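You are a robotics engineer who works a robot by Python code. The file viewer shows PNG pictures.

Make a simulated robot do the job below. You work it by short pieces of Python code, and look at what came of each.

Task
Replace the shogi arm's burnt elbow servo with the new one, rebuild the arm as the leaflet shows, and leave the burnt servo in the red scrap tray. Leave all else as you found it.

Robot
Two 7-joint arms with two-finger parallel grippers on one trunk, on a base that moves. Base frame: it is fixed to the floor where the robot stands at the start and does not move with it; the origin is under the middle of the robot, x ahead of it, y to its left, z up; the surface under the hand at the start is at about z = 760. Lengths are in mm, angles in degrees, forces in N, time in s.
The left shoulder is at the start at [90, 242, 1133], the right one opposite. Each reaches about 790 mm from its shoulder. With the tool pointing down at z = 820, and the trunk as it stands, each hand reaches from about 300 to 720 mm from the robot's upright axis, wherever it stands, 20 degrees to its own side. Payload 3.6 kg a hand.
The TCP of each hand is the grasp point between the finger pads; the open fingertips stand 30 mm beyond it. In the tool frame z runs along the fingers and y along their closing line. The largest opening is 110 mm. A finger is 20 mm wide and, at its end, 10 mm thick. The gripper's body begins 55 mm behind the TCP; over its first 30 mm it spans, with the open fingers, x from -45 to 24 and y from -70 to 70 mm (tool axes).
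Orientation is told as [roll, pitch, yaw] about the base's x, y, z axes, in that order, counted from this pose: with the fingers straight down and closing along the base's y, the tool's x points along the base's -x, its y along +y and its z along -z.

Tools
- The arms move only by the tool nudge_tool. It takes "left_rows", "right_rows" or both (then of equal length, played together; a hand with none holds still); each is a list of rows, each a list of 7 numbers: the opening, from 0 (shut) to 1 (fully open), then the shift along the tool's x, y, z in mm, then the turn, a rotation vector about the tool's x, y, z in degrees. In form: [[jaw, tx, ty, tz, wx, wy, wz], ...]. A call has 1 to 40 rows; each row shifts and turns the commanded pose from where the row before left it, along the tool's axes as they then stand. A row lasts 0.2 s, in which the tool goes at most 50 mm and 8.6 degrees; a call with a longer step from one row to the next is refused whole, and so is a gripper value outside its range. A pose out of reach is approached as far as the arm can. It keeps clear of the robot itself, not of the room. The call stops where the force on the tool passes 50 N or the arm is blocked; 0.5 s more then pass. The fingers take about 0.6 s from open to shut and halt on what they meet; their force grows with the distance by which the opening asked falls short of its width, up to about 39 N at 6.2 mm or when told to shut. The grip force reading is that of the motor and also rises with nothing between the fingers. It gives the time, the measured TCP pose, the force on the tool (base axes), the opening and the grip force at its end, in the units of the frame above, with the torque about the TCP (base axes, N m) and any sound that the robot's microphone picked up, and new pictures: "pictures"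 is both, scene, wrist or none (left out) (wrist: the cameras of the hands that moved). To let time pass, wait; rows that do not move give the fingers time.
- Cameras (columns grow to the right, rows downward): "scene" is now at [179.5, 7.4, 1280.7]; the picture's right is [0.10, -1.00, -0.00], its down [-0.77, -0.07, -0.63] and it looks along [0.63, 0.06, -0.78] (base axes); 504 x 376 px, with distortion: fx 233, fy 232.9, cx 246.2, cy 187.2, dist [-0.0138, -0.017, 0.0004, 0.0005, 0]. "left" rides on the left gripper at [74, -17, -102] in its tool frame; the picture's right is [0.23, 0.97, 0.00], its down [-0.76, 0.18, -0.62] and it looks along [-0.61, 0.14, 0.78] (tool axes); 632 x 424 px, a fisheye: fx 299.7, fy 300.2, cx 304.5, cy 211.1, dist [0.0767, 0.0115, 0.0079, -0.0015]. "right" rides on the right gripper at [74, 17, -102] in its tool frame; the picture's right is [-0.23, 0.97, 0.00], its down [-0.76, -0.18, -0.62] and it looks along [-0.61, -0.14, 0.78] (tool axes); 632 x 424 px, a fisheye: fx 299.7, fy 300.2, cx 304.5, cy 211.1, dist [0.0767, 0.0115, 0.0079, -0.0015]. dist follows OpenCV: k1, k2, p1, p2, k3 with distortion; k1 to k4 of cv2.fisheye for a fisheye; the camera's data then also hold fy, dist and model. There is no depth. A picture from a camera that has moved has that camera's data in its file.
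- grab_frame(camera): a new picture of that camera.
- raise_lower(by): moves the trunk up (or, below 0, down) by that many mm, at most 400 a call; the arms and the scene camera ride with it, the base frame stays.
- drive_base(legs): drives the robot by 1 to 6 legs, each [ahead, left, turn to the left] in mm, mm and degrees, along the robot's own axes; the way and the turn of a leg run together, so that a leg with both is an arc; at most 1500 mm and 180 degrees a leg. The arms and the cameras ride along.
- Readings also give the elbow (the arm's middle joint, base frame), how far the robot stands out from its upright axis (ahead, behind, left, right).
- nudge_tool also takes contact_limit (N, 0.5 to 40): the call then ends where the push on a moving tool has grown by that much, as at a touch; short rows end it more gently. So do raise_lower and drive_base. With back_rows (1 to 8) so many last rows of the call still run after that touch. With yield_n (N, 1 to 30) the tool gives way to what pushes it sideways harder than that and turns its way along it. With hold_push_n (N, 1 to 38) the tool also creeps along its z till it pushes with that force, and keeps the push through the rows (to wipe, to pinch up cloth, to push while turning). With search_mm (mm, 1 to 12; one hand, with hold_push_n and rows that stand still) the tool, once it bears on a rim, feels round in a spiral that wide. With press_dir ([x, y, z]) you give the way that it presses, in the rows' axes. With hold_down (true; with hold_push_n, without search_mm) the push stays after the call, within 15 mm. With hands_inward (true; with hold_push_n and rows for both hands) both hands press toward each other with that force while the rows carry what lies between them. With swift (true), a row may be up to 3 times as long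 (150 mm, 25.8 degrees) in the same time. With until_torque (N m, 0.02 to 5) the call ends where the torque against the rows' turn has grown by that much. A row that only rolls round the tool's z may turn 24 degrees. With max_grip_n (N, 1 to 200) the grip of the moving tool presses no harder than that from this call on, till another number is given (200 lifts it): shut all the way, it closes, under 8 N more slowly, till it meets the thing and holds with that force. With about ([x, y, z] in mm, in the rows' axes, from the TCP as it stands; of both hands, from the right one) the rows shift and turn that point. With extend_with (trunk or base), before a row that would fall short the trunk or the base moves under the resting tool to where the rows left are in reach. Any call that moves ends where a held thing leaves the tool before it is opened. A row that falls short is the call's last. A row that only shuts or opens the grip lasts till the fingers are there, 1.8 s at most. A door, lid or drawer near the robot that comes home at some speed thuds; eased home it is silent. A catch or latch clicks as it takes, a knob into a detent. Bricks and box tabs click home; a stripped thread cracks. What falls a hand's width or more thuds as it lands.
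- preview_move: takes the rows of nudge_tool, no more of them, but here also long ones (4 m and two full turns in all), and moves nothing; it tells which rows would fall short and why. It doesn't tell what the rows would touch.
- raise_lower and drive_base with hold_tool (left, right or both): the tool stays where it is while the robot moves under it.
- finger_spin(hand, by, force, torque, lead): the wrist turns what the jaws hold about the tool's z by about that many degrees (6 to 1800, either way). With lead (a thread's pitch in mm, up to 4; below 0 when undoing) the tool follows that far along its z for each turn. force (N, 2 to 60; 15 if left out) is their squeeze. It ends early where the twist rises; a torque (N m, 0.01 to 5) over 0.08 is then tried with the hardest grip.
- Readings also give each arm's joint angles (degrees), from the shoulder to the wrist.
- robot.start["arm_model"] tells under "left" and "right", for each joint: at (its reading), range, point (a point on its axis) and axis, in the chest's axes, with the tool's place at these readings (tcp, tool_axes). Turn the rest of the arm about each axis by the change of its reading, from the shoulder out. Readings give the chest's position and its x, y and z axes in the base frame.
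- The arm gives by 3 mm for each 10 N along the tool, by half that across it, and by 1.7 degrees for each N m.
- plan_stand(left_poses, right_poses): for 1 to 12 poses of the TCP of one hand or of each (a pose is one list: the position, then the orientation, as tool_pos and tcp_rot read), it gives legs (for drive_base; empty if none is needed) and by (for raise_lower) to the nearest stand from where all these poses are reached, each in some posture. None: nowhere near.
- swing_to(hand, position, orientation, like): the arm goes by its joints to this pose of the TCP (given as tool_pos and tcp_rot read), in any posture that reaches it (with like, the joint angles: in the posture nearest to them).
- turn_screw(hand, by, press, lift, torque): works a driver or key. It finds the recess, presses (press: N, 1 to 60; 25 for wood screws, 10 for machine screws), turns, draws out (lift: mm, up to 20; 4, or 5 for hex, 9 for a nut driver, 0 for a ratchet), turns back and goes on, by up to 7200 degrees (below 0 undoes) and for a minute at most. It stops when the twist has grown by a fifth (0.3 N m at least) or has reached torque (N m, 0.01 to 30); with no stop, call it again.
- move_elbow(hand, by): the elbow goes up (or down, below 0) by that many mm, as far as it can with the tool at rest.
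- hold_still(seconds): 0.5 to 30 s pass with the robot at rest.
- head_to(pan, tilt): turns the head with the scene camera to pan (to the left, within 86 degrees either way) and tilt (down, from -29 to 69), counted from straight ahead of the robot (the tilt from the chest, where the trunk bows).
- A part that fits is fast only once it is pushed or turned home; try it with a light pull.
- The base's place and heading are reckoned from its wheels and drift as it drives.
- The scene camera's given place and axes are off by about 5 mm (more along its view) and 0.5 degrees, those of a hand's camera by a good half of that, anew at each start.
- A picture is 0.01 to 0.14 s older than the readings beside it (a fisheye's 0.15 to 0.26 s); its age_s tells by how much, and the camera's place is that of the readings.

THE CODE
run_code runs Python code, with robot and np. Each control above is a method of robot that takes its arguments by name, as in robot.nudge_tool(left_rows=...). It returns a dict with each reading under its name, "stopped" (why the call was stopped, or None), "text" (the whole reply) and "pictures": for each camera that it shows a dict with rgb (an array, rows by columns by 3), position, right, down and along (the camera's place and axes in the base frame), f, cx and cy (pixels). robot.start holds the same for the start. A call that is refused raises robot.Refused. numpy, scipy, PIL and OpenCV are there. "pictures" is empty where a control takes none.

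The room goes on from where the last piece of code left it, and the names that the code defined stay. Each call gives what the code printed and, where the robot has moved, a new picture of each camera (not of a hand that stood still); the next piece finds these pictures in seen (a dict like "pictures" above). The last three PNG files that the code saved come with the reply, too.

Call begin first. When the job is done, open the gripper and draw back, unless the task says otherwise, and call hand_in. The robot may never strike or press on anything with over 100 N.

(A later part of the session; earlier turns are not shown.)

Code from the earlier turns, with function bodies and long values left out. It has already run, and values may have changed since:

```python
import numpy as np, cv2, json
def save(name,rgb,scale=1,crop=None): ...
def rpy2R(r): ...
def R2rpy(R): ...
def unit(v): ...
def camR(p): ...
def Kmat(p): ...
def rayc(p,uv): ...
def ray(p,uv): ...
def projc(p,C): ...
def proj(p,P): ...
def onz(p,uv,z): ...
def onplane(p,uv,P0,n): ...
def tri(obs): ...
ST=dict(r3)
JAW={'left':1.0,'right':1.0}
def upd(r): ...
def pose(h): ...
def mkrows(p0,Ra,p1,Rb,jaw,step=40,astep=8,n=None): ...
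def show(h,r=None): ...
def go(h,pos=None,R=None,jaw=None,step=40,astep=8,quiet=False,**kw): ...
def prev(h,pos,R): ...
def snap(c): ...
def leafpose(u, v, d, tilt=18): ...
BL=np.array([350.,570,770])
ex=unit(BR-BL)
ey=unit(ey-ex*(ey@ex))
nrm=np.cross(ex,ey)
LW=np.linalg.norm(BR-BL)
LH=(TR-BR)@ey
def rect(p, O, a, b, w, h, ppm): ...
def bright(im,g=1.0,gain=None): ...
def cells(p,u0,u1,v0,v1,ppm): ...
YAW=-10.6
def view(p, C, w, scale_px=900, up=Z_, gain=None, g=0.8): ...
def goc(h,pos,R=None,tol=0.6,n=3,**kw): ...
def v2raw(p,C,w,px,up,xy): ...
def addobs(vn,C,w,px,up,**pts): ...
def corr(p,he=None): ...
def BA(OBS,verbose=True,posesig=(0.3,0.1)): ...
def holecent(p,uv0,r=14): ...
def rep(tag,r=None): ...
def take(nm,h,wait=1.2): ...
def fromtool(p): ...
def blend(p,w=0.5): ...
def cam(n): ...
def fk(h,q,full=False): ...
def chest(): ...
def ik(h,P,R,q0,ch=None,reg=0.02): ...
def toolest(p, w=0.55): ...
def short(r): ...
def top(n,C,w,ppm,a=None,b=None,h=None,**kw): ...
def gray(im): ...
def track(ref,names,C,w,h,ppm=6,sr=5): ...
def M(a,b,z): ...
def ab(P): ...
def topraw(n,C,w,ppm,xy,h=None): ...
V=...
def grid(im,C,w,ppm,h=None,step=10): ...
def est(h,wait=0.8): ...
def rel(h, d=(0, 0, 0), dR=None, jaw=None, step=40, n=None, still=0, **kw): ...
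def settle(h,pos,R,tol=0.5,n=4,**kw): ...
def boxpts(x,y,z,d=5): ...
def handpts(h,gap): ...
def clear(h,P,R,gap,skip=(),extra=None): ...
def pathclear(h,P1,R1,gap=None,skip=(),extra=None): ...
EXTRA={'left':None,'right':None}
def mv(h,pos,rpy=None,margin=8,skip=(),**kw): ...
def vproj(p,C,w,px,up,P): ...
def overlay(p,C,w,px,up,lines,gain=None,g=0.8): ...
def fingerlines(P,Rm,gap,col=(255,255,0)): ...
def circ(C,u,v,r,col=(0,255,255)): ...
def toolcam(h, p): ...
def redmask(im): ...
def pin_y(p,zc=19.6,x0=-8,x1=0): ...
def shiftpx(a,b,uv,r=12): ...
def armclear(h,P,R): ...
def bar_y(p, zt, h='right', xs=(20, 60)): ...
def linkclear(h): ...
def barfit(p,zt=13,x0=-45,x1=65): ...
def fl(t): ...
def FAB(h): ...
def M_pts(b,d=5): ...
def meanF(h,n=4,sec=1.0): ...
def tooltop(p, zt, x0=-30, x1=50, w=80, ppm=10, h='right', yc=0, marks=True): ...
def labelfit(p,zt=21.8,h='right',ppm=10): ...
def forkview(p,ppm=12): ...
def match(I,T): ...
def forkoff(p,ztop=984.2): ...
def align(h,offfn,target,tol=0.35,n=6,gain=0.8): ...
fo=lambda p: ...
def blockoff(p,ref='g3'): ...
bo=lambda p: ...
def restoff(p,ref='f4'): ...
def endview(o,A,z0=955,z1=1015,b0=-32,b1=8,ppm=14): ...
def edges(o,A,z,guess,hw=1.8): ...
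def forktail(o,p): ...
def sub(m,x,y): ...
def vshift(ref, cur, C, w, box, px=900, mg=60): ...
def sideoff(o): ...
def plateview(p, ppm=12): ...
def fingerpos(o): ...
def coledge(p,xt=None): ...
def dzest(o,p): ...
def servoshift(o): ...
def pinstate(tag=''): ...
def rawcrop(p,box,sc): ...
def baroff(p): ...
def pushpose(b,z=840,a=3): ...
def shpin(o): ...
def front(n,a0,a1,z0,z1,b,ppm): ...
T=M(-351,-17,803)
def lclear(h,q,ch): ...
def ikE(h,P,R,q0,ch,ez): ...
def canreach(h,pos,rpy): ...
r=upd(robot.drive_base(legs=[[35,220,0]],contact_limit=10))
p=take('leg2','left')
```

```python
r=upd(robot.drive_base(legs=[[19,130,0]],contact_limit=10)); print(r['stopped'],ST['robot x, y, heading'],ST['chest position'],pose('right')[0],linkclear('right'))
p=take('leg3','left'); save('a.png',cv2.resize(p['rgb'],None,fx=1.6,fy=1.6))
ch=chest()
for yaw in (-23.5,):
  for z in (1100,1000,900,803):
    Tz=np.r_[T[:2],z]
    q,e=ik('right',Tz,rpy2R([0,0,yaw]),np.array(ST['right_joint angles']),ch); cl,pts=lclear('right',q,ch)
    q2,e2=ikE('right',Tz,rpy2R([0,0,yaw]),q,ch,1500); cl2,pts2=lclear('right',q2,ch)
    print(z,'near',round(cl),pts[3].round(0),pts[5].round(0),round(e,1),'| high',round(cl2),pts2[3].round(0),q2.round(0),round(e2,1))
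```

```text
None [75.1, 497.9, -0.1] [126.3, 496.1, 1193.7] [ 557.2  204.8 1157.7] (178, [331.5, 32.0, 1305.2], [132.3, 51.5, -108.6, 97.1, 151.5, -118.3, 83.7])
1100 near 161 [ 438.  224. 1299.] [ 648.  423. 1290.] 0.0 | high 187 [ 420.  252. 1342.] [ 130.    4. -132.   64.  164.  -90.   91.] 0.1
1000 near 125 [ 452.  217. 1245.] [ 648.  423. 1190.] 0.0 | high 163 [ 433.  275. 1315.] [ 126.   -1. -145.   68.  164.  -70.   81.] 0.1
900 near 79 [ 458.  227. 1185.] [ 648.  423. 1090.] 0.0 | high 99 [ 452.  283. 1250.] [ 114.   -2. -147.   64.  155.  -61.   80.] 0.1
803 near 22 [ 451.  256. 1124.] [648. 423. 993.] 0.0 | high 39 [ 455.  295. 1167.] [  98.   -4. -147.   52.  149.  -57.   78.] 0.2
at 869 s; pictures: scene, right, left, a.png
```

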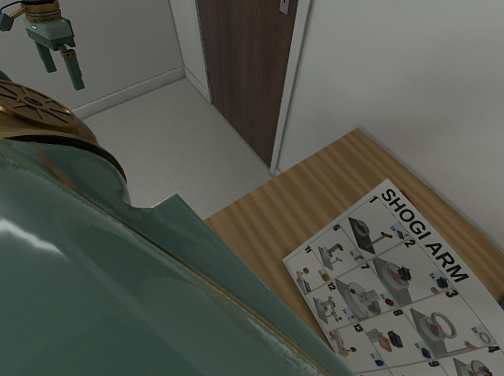

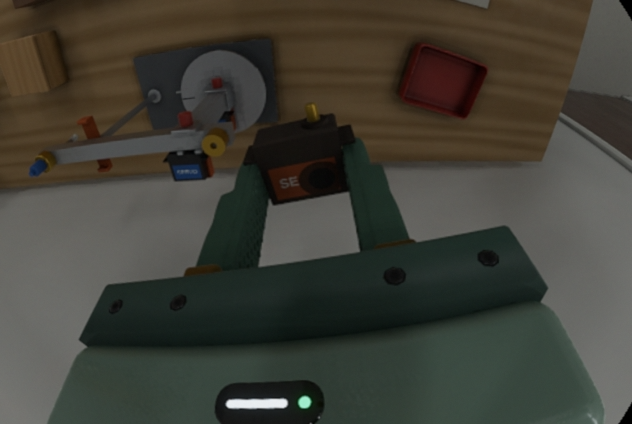

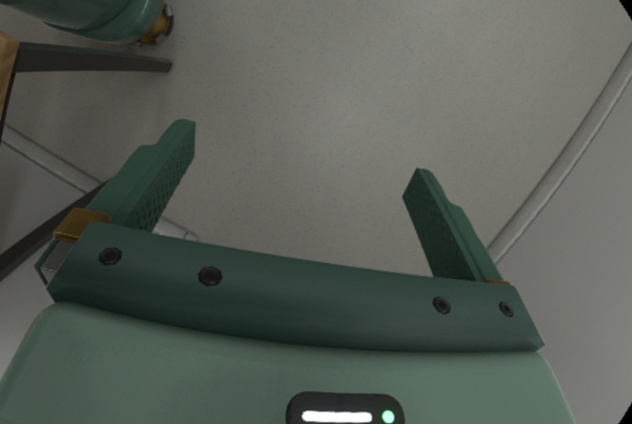

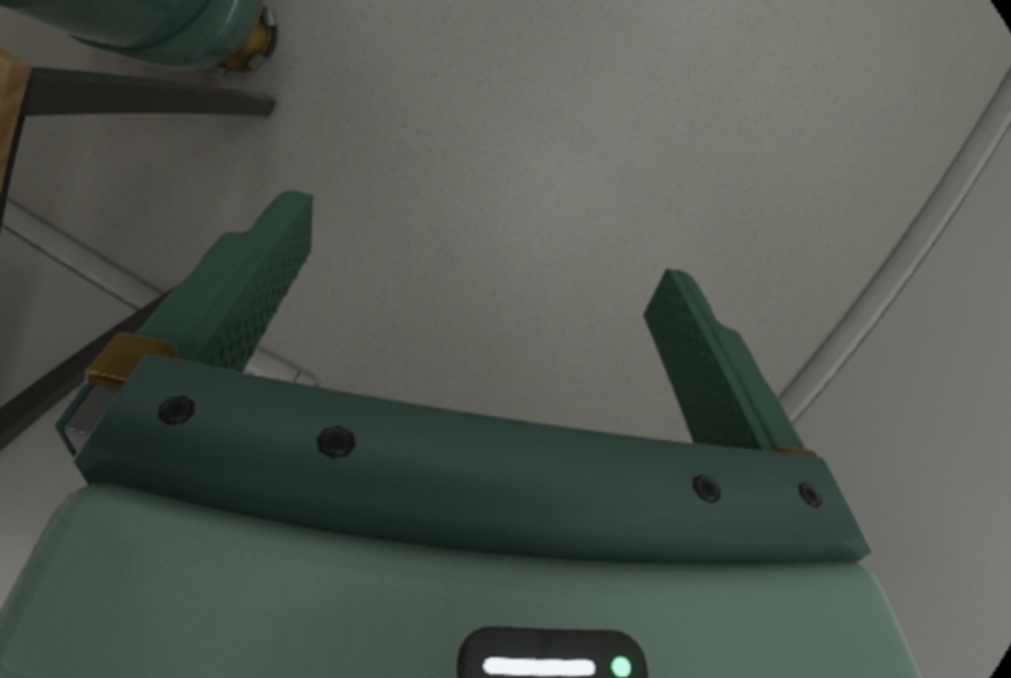

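```python
mv('right',[T[0]-10,T[1]-10,1080],[0,0,-23.5]); print(linkclear('right'))
p=take('tray1','right')
save('a.png',grid(top('tray1',np.r_[T[:2],790],260,3.2),np.r_[T[:2],790],260,3.2))
r=upd(robot.head_to(pan=-20,tilt=42)); PS=r['pictures']['scene']
im=cv2.resize(PS['rgb'],None,fx=2,fy=2,interpolation=cv2.INTER_CUBIC)
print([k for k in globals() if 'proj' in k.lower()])
for P_ in (BL+ey*LH,BL+ey*LH+ex*LW):
    print(P_)
    try:
        uv=proj(PS,P_); uv=np.ravel(uv); cv2.circle(im,(int(uv[0]*2+.5),int(uv[1]*2+.5)),5,(0,255,0),1)
    except Exception as e: print(e)
save('b.png',im)
```

```text
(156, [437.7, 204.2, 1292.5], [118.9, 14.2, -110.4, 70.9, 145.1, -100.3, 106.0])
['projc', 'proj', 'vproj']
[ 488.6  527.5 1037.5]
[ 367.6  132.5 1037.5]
at 875 s; pictures: scene, right, a.png, b.png
```

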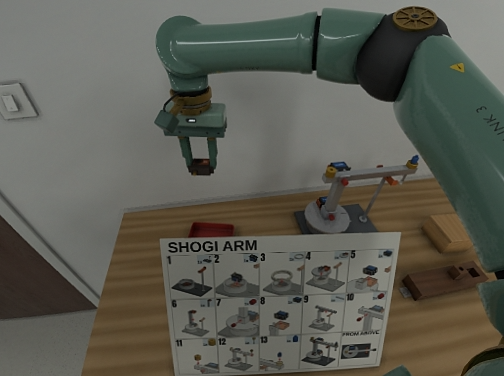

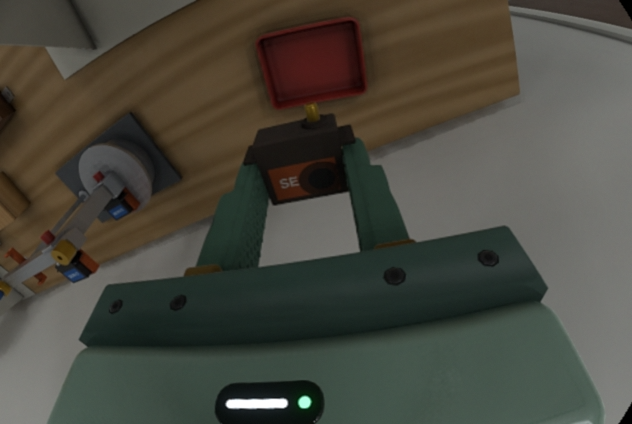

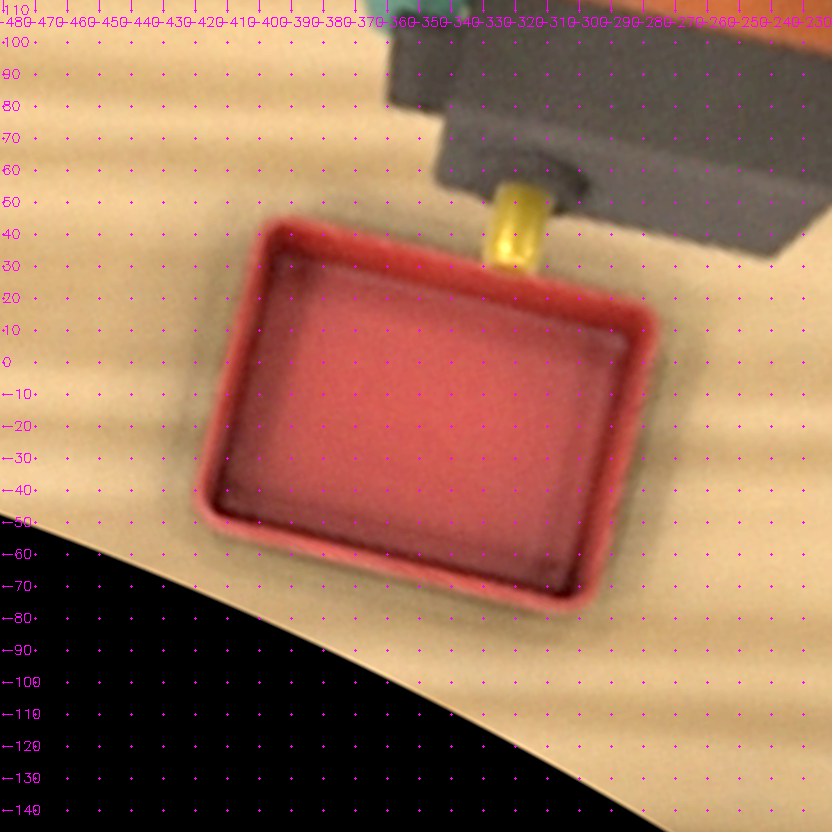

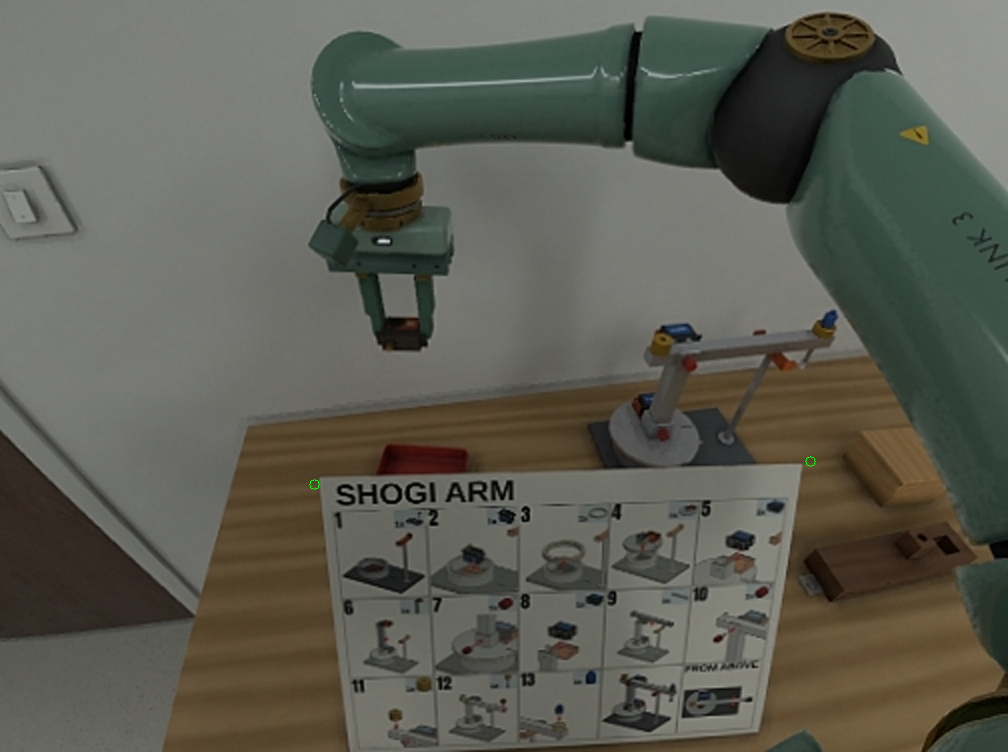

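```python
T=M(-346,-12,803); RT=rpy2R([0,0,-23.5])
def lc2(h='right'):
    c,Rc=chest(); _,_,pts=fk(h,ST[h+'_joint angles'],True); pts=[Rc@p+c for p in pts]
    out=[]
    for a,b in ((1,3),(2,3),(3,5),(4,5),(3,4)):
        W=np.linspace(pts[a],pts[b],40); d=W-BL; Q=np.stack([d@ex,d@ey,d@nrm],1); e_=np.maximum(np.array([-10,0,-12])-Q,Q-np.array([LW+8,LH+8,6]))
        out.append(round(np.min(np.linalg.norm(np.maximum(e_,0),axis=1))))
    return out,pts
mv('right',np.r_[T[:2],1000],RT); print(linkclear('right'),lc2()[0])
r=upd(robot.move_elbow(hand='right',by=50)); print(r['stopped'],linkclear('right'),lc2()[0],pose('right')[0],ST['chest position'])
mv('right',np.r_[T[:2],920],RT); print(linkclear('right'),lc2()[0],ST['chest position'])
upd(robot.hold_still(seconds=0.6))
PS=robot.grab_frame(camera='scene')['pictures']['scene']
im=cv2.resize(PS['rgb'],None,fx=2,fy=2,interpolation=cv2.INTER_CUBIC)
pts=lc2()[1]
for a,b in ((2,3),(3,4),(4,5),(5,6)):
    for P_ in np.linspace(pts[a],pts[b],8):
        for dz,col in ((0,(255,255,0)),(-60,(255,0,0))):
            uv=np.ravel(proj(PS,P_+[0,0,dz])); 
            if np.all(np.abs(uv)<2000): cv2.circle(im,(int(uv[0]*2+.5),int(uv[1]*2+.5)),3,col,-1)
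save('a.png',im)
```

```text
(123, [455.5, 212.2, 1244.9], [109.5, 12.6, -111.2, 67.9, 135.4, -92.6, 102.2]) [183, 184, 202, 217, 204]
None (161, [443.3, 245.2, 1295.1], [118.7, 5.7, -132.8, 66.8, 150.5, -77.2, 89.2]) [221, 224, 223, 230, 246] [652.9 416.7 999. ] [125.6, 496.8, 1202.2]
(106, [457.8, 228.7, 1221.3], [106.4, 9.3, -122.1, 66.5, 133.2, -77.9, 96.1]) [166, 168, 168, 179, 182] [128.9, 496.6, 1193.5]
at 879 s; pictures: scene, right, a.png
```

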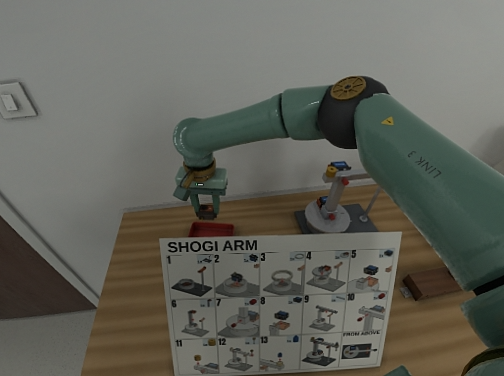

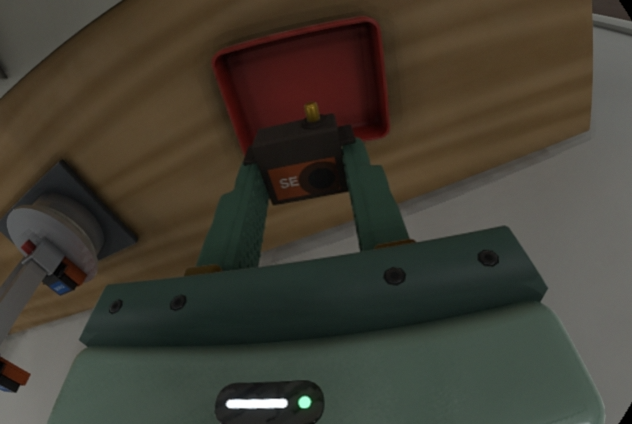

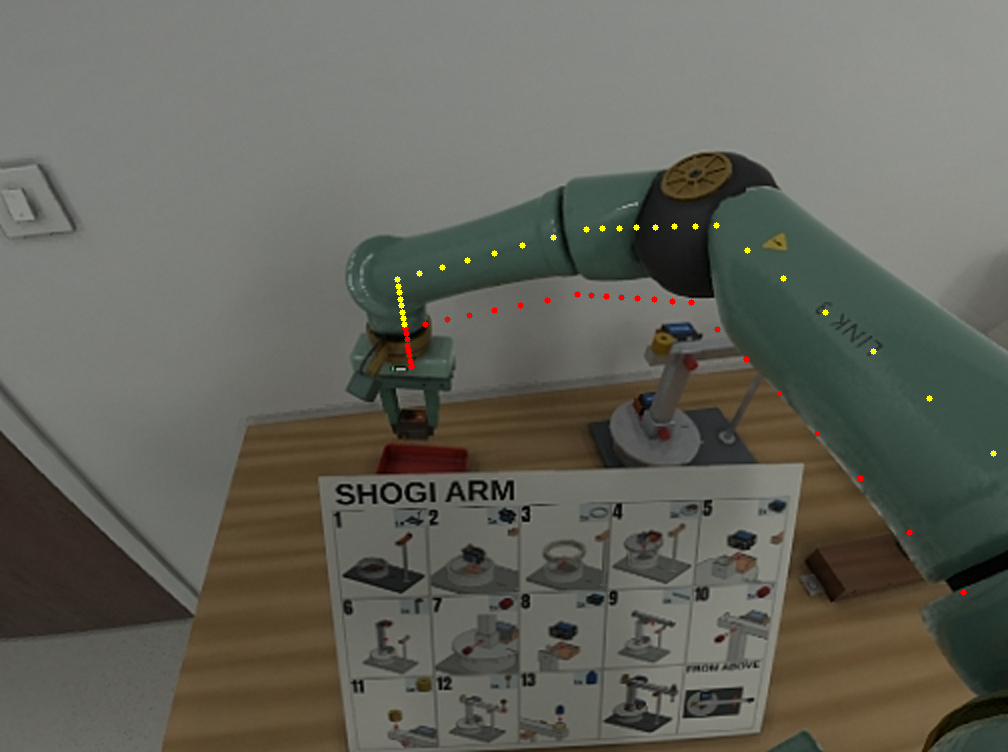

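```python
for z in (880,850,830):
    mv('right',np.r_[T[:2],z],RT); c=linkclear('right'); print(z,c,lc2()[0],ST['chest position'])
    if c[0]<30: break
p=take('tray2','right')
save('a.png',grid(top('tray2',np.r_[T[:2],790],200,4),np.r_[T[:2],790],200,4)); print(ab(pose('right')[0]),pose('right')[0])
```

```text
880 (83, [459.1, 236.1, 1191.7], [101.3, 8.3, -122.2, 63.2, 129.5, -74.4, 93.7]) [145, 146, 143, 157, 156] [128.9, 496.5, 1193.5]
850 (63, [459.1, 245.2, 1171.2], [97.1, 6.7, -122.5, 59.3, 127.3, -72.8, 92.2]) [126, 127, 123, 139, 134] [128.6, 496.4, 1193.5]
830 (49, [457.1, 247.4, 1153.9], [94.2, 5.8, -122.4, 56.2, 125.9, -71.6, 90.6]) [112, 113, 109, 127, 118] [128.7, 496.5, 1193.5]
[-345.1  -11.1  828.6] [652.6 416.2 828.6]
at 882 s; pictures: scene, right, a.png
```

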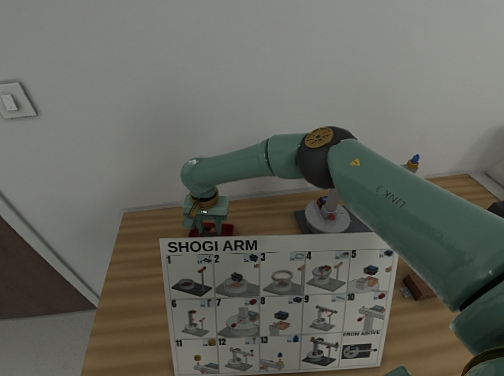

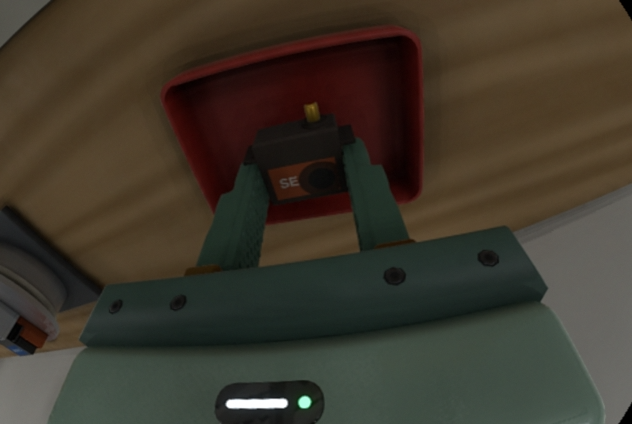

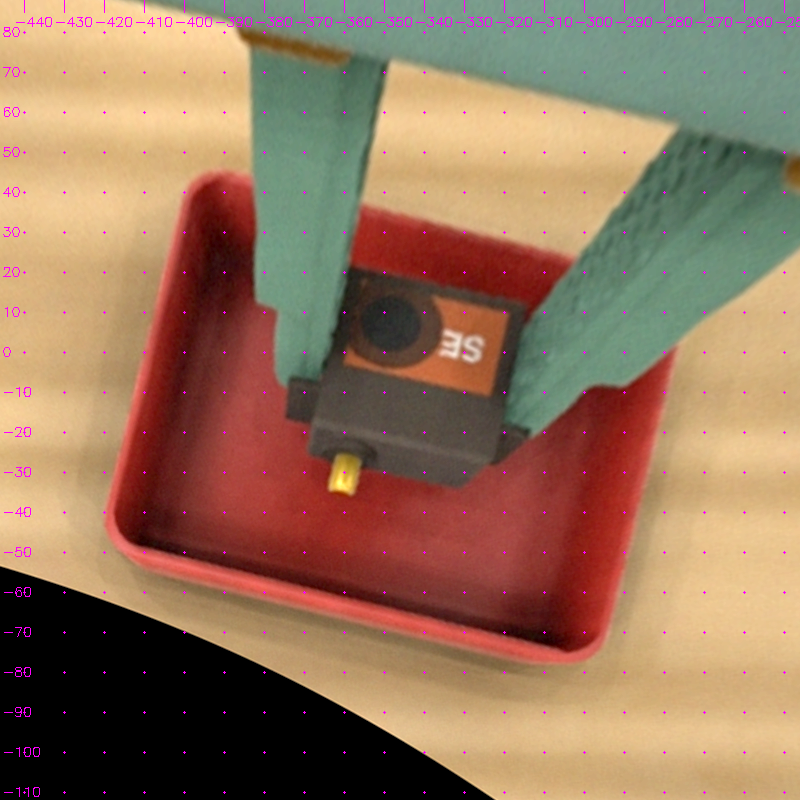

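```python
r=upd(robot.move_elbow(hand='right',by=20)); print(r['stopped'],linkclear('right'),pose('right')[0])
rel('right',(0,0,-17),step=5,contact_limit=3); print(linkclear('right'))
if not ST['stopped']:
    rel('right',(0,0,-13),step=1.0,contact_limit=2.5); print(linkclear('right'))
print(meanF('right',2) if True else '')
```

```text
None (54, [459.2, 259.9, 1169.5], [97.1, 3.1, -130.9, 55.6, 133.2, -66.5, 86.8]) [652.6 416.3 828.7]
(40, [455.5, 257.2, 1144.1], [93.1, 4.1, -125.8, 53.8, 127.6, -68.4, 88.1])
(30, [454.0, 254.6, 1132.9], [90.0, 4.1, -122.3, 51.4, 124.4, -70.0, 88.1])
([0.21, -0.32, 0.55], [0.0, 0.03, 0.01])
at 889 s; pictures: scene, right
```

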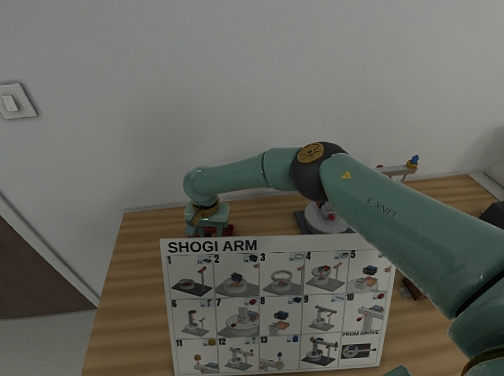

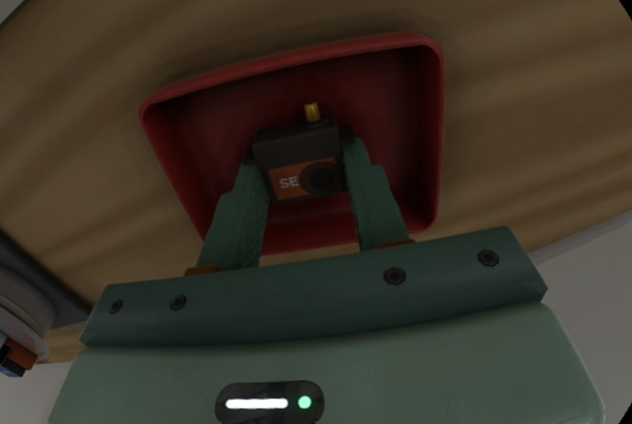

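```python
print(pose('right')[0],ST['right_finger_gap'])
rel('right',(0,0,-4),step=0.5,contact_limit=2.0); print(ST['stopped'],pose('right')[0],linkclear('right'))
print(meanF('right',2),ST['right_finger_gap'])
```

```text
[651.4 416.6 802. ] 39.2
stopped in row 4 (right hand): the force on the tool changed by as much as was asked; the commanded pose now lies on the row's line, as far along as the tool got [651.8 416.8 802.3] (30, [455.9, 254.1, 1134.0], [90.0, 4.1, -122.2, 51.3, 124.4, -70.2, 88.1])
([-0.37, 0.08, 0.7], [-0.04, 0.03, 0.0]) 39.2
at 892 s; pictures: scene
```

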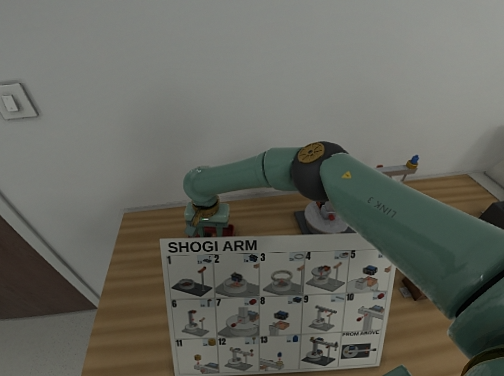

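```python
r=upd(robot.nudge_tool(right_rows=[[j/110,0,0,0,0,0,0] for j in (37,39,41,44,50,60,60,60,60)])); JAW['right']=60/110
print(r['stopped'],ST['right_finger_gap'],ST['right_force'],r.get('sound'))
EXTRA['right']=None
if ST['right_finger_gap']>57:
    rel('right',(0,0,40),step=8,contact_limit=4); print(ST['stopped'],linkclear('right'))
    if not ST['stopped']:
        mv('right',np.r_[T[:2],900],RT); print(linkclear('right'))
p=take('tray3','right'); save('a.png',cv2.resize(p['rgb'],None,fx=1.6,fy=1.6))
save('b.png',grid(top('tray3',np.r_[T[:2],790],200,4),np.r_[T[:2],790],200,4))
```

```text
None 59.9 [0.0, -0.2, 0.0] None
None (58, [455.8, 242.2, 1161.8], [95.3, 7.1, -120.9, 58.4, 125.5, -72.9, 91.9])
(89, [458.3, 229.4, 1195.0], [101.6, 9.3, -119.1, 63.4, 129.3, -78.8, 95.3])
at 899 s; pictures: scene, right, a.png, b.png
```

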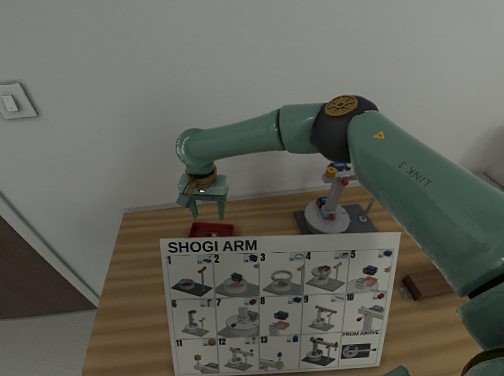

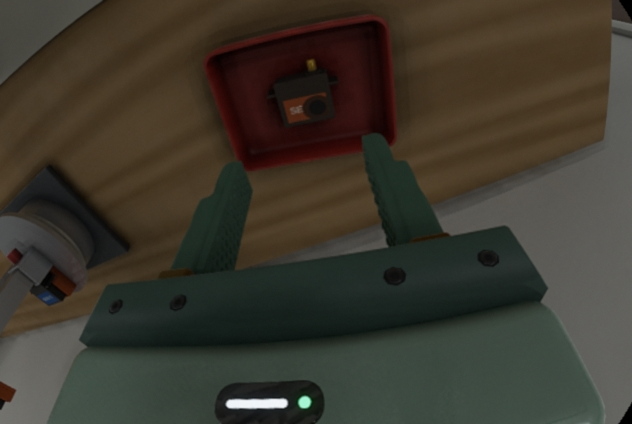

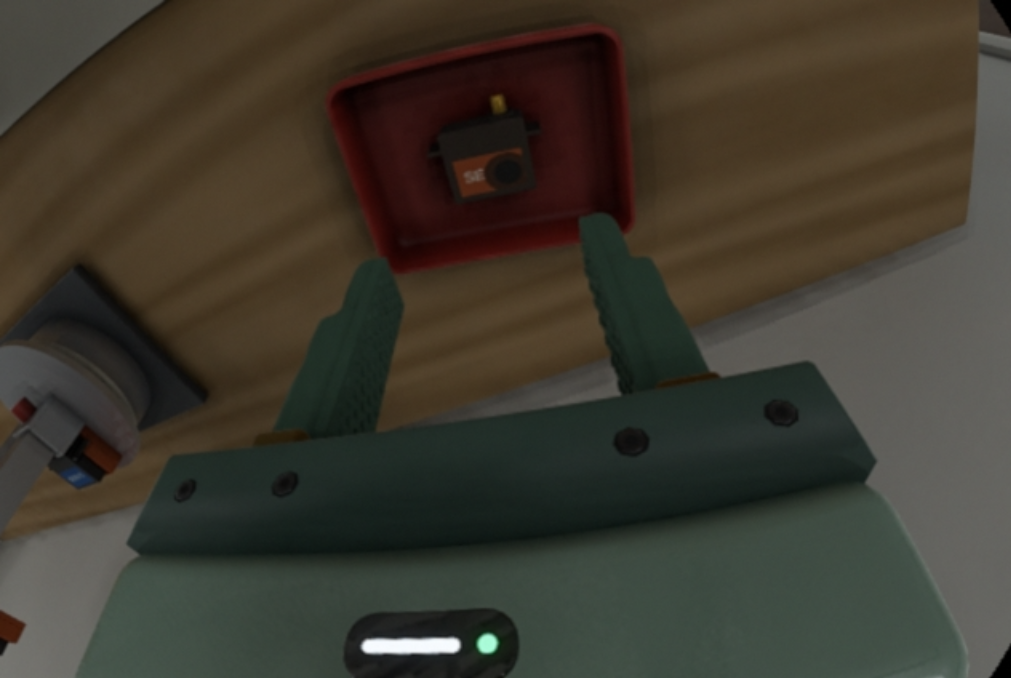

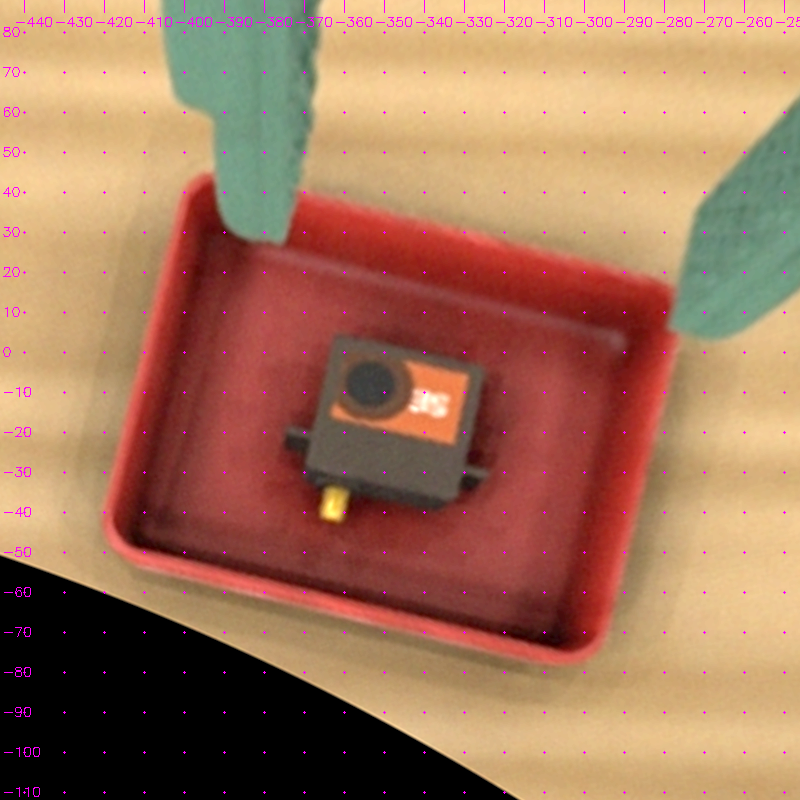

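```python
mv('right',np.r_[T[:2],1000],RT,jaw=1.0); print(linkclear('right'))
mv('right',np.r_[T[:2]-[10,10],1130],RT); print(linkclear('right'))
mv('right',M(-20,-60,1130),[0,0,YAW]); print(linkclear('right'))
p=take('final1','right'); save('a.png',cv2.resize(p['rgb'],None,fx=1.6,fy=1.6))
mv('right',M(90,-150,1130),[0,0,YAW]); print(linkclear('right'))
p=take('final2','right'); save('b.png',cv2.resize(p['rgb'],None,fx=1.6,fy=1.6))
```

```text
(134, [452.9, 215.0, 1258.6], [113.2, 12.0, -117.2, 69.2, 139.0, -87.9, 99.7])
(174, [429.3, 211.6, 1322.2], [124.9, 12.8, -112.6, 66.8, 153.3, -104.8, 104.6])
(179, [283.5, -10.7, 1278.2], [134.2, 64.0, -114.2, 96.0, 147.0, -119.9, 81.0])
(194, [177.6, -56.5, 1209.3], [147.0, 88.8, -115.5, 109.2, 157.1, -145.4, 90.4])
at 908 s; pictures: scene, right, a.png, b.png
```

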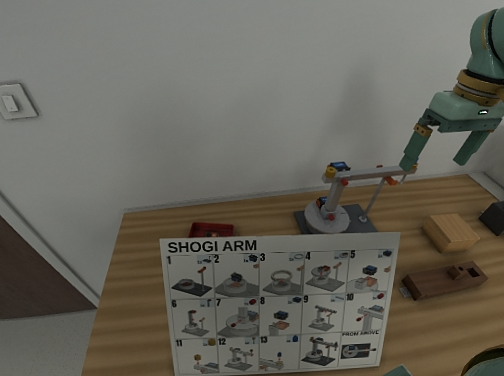

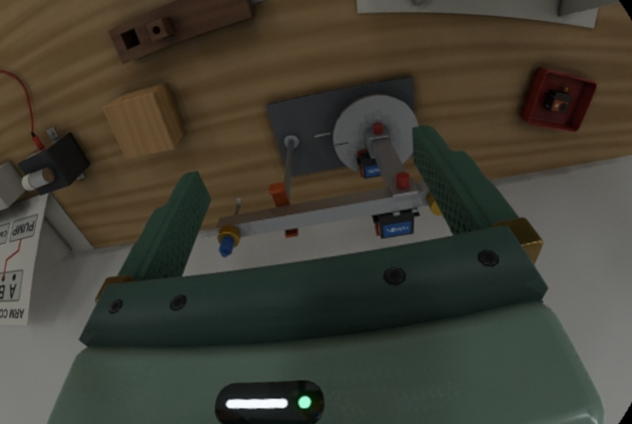

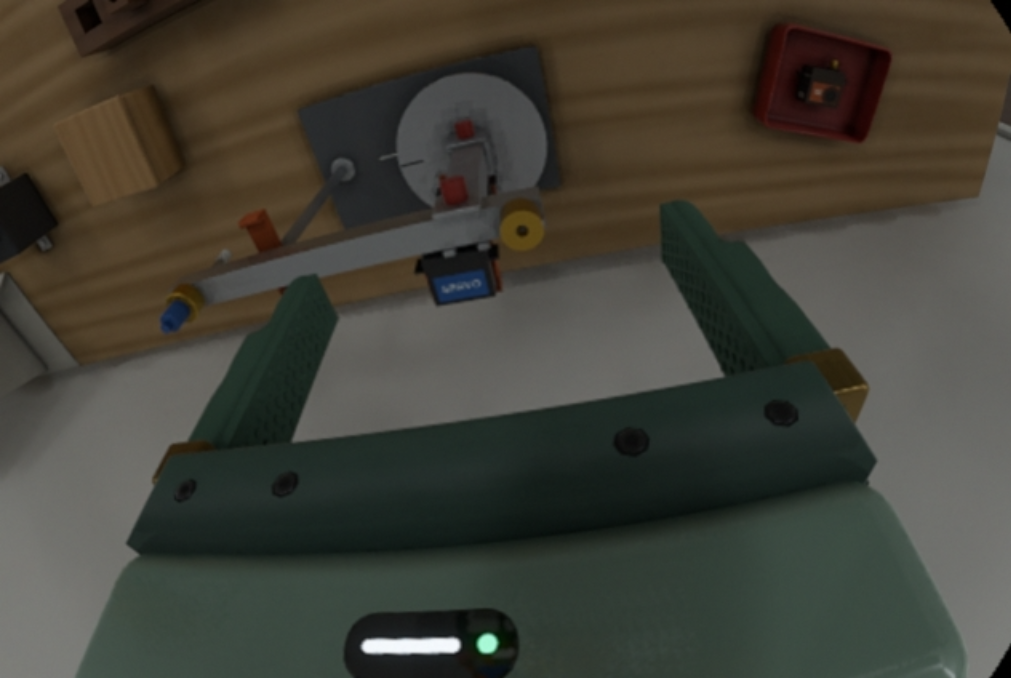

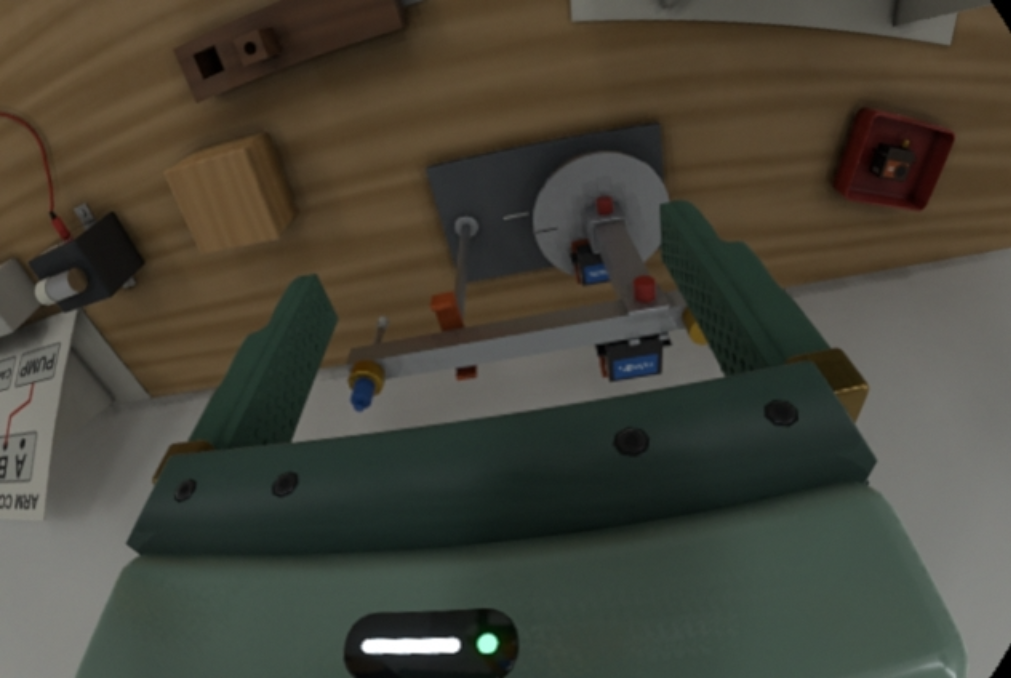

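```python
r=upd(robot.drive_base(legs=[[-100,0,0]],contact_limit=10)); print(r['stopped'])
r=upd(robot.hold_still(seconds=2))
r=upd(robot.head_to(pan=-30,tilt=38)); print(r['text'])
save('a.png',cv2.resize(r['pictures']['scene']['rgb'],None,fx=2,fy=2,interpolation=cv2.INTER_CUBIC))
```

```text
None
t: 913.3
left_tool_pos: [153.6, 1194.9, 1011.6]
left_tcp_rot: [0.0, 15.4, 10.3]
left_force: [0.0, -0.5, -0.2]
left_torque: [-0.01, 0.02, -0.02]
left_finger_gap: 110.0
left_grip_force: 0.1
left_joint angles: [43.2, 116.2, -65.5, 82.6, 140.4, -98.3, 8.1]
left_elbow: [-8.1, 1028.2, 1291.5]
right_tool_pos: [337.8, 15.8, 1129.5]
right_tcp_rot: [-0.1, 0.2, -10.4]
right_force: [0.1, -0.1, 0.0]
right_torque: [0.01, 0.0, -0.01]
right_finger_gap: 109.9
right_grip_force: 0.1
right_joint angles: [146.8, 88.6, -115.6, 109.0, 157.1, -145.5, 90.5]
right_elbow: [81.3, -57.4, 1211.2]
trunk travel left (down, up): [-308.0, 455.0]
robot x, y, heading: [-23.9, 496.3, 0.1]
stands out: [411.0, 295.0, 771.0, 613.0]
chest position: [28.9, 497.7, 1195.0]
chest axes: [[0.9901, 0.0008, -0.1403], [-0.0008, 1.0, 0.0], [0.1403, 0.0002, 0.9901]]
head pan, tilt: [-29.9, 38.0]
at 913 s; pictures: scene, right, left, a.png
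```

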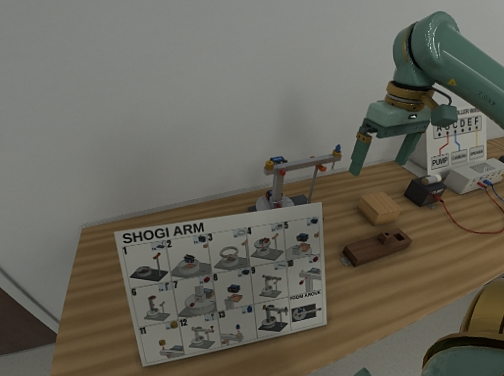

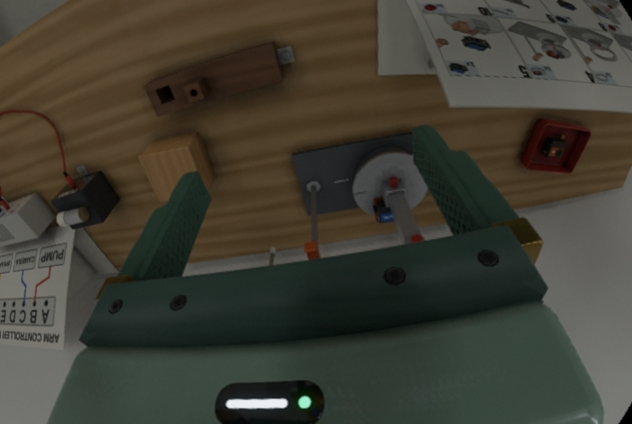

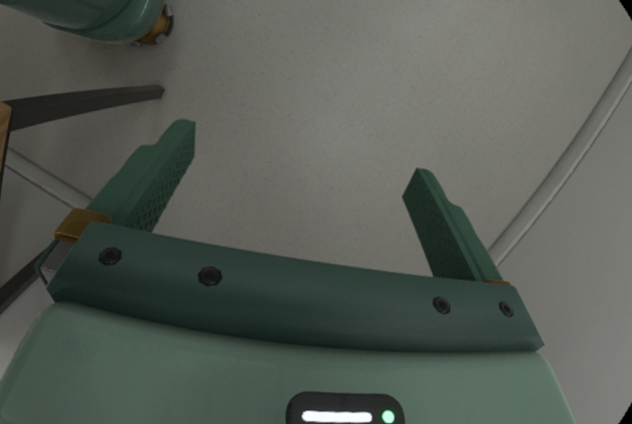

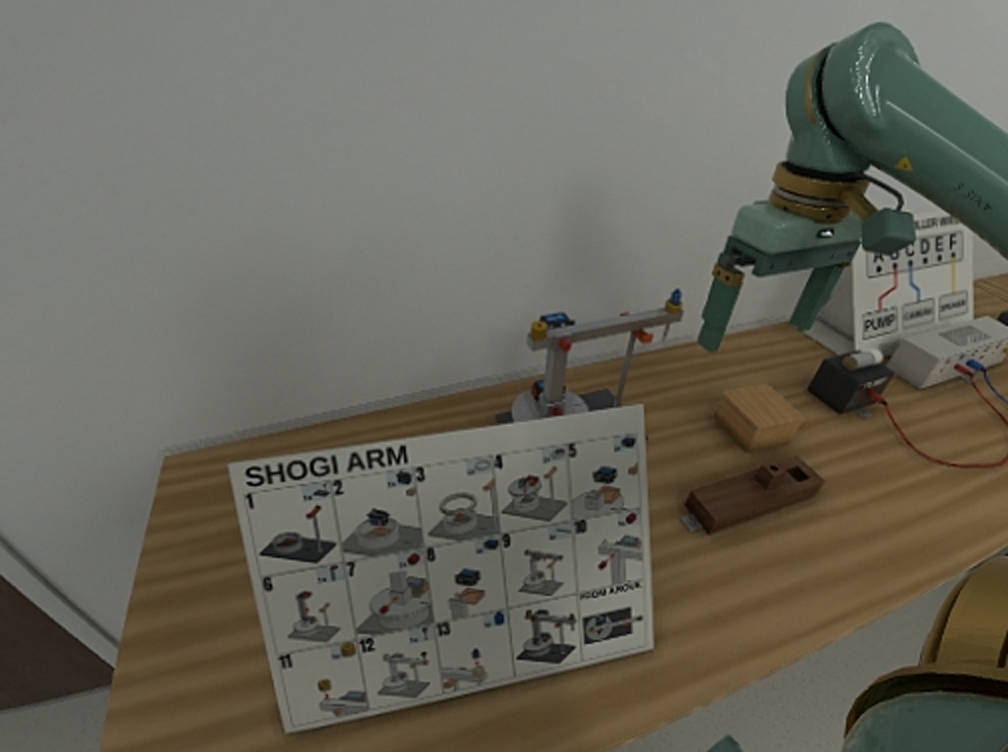

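Request:
hand_in()

```text
Handed in.
```

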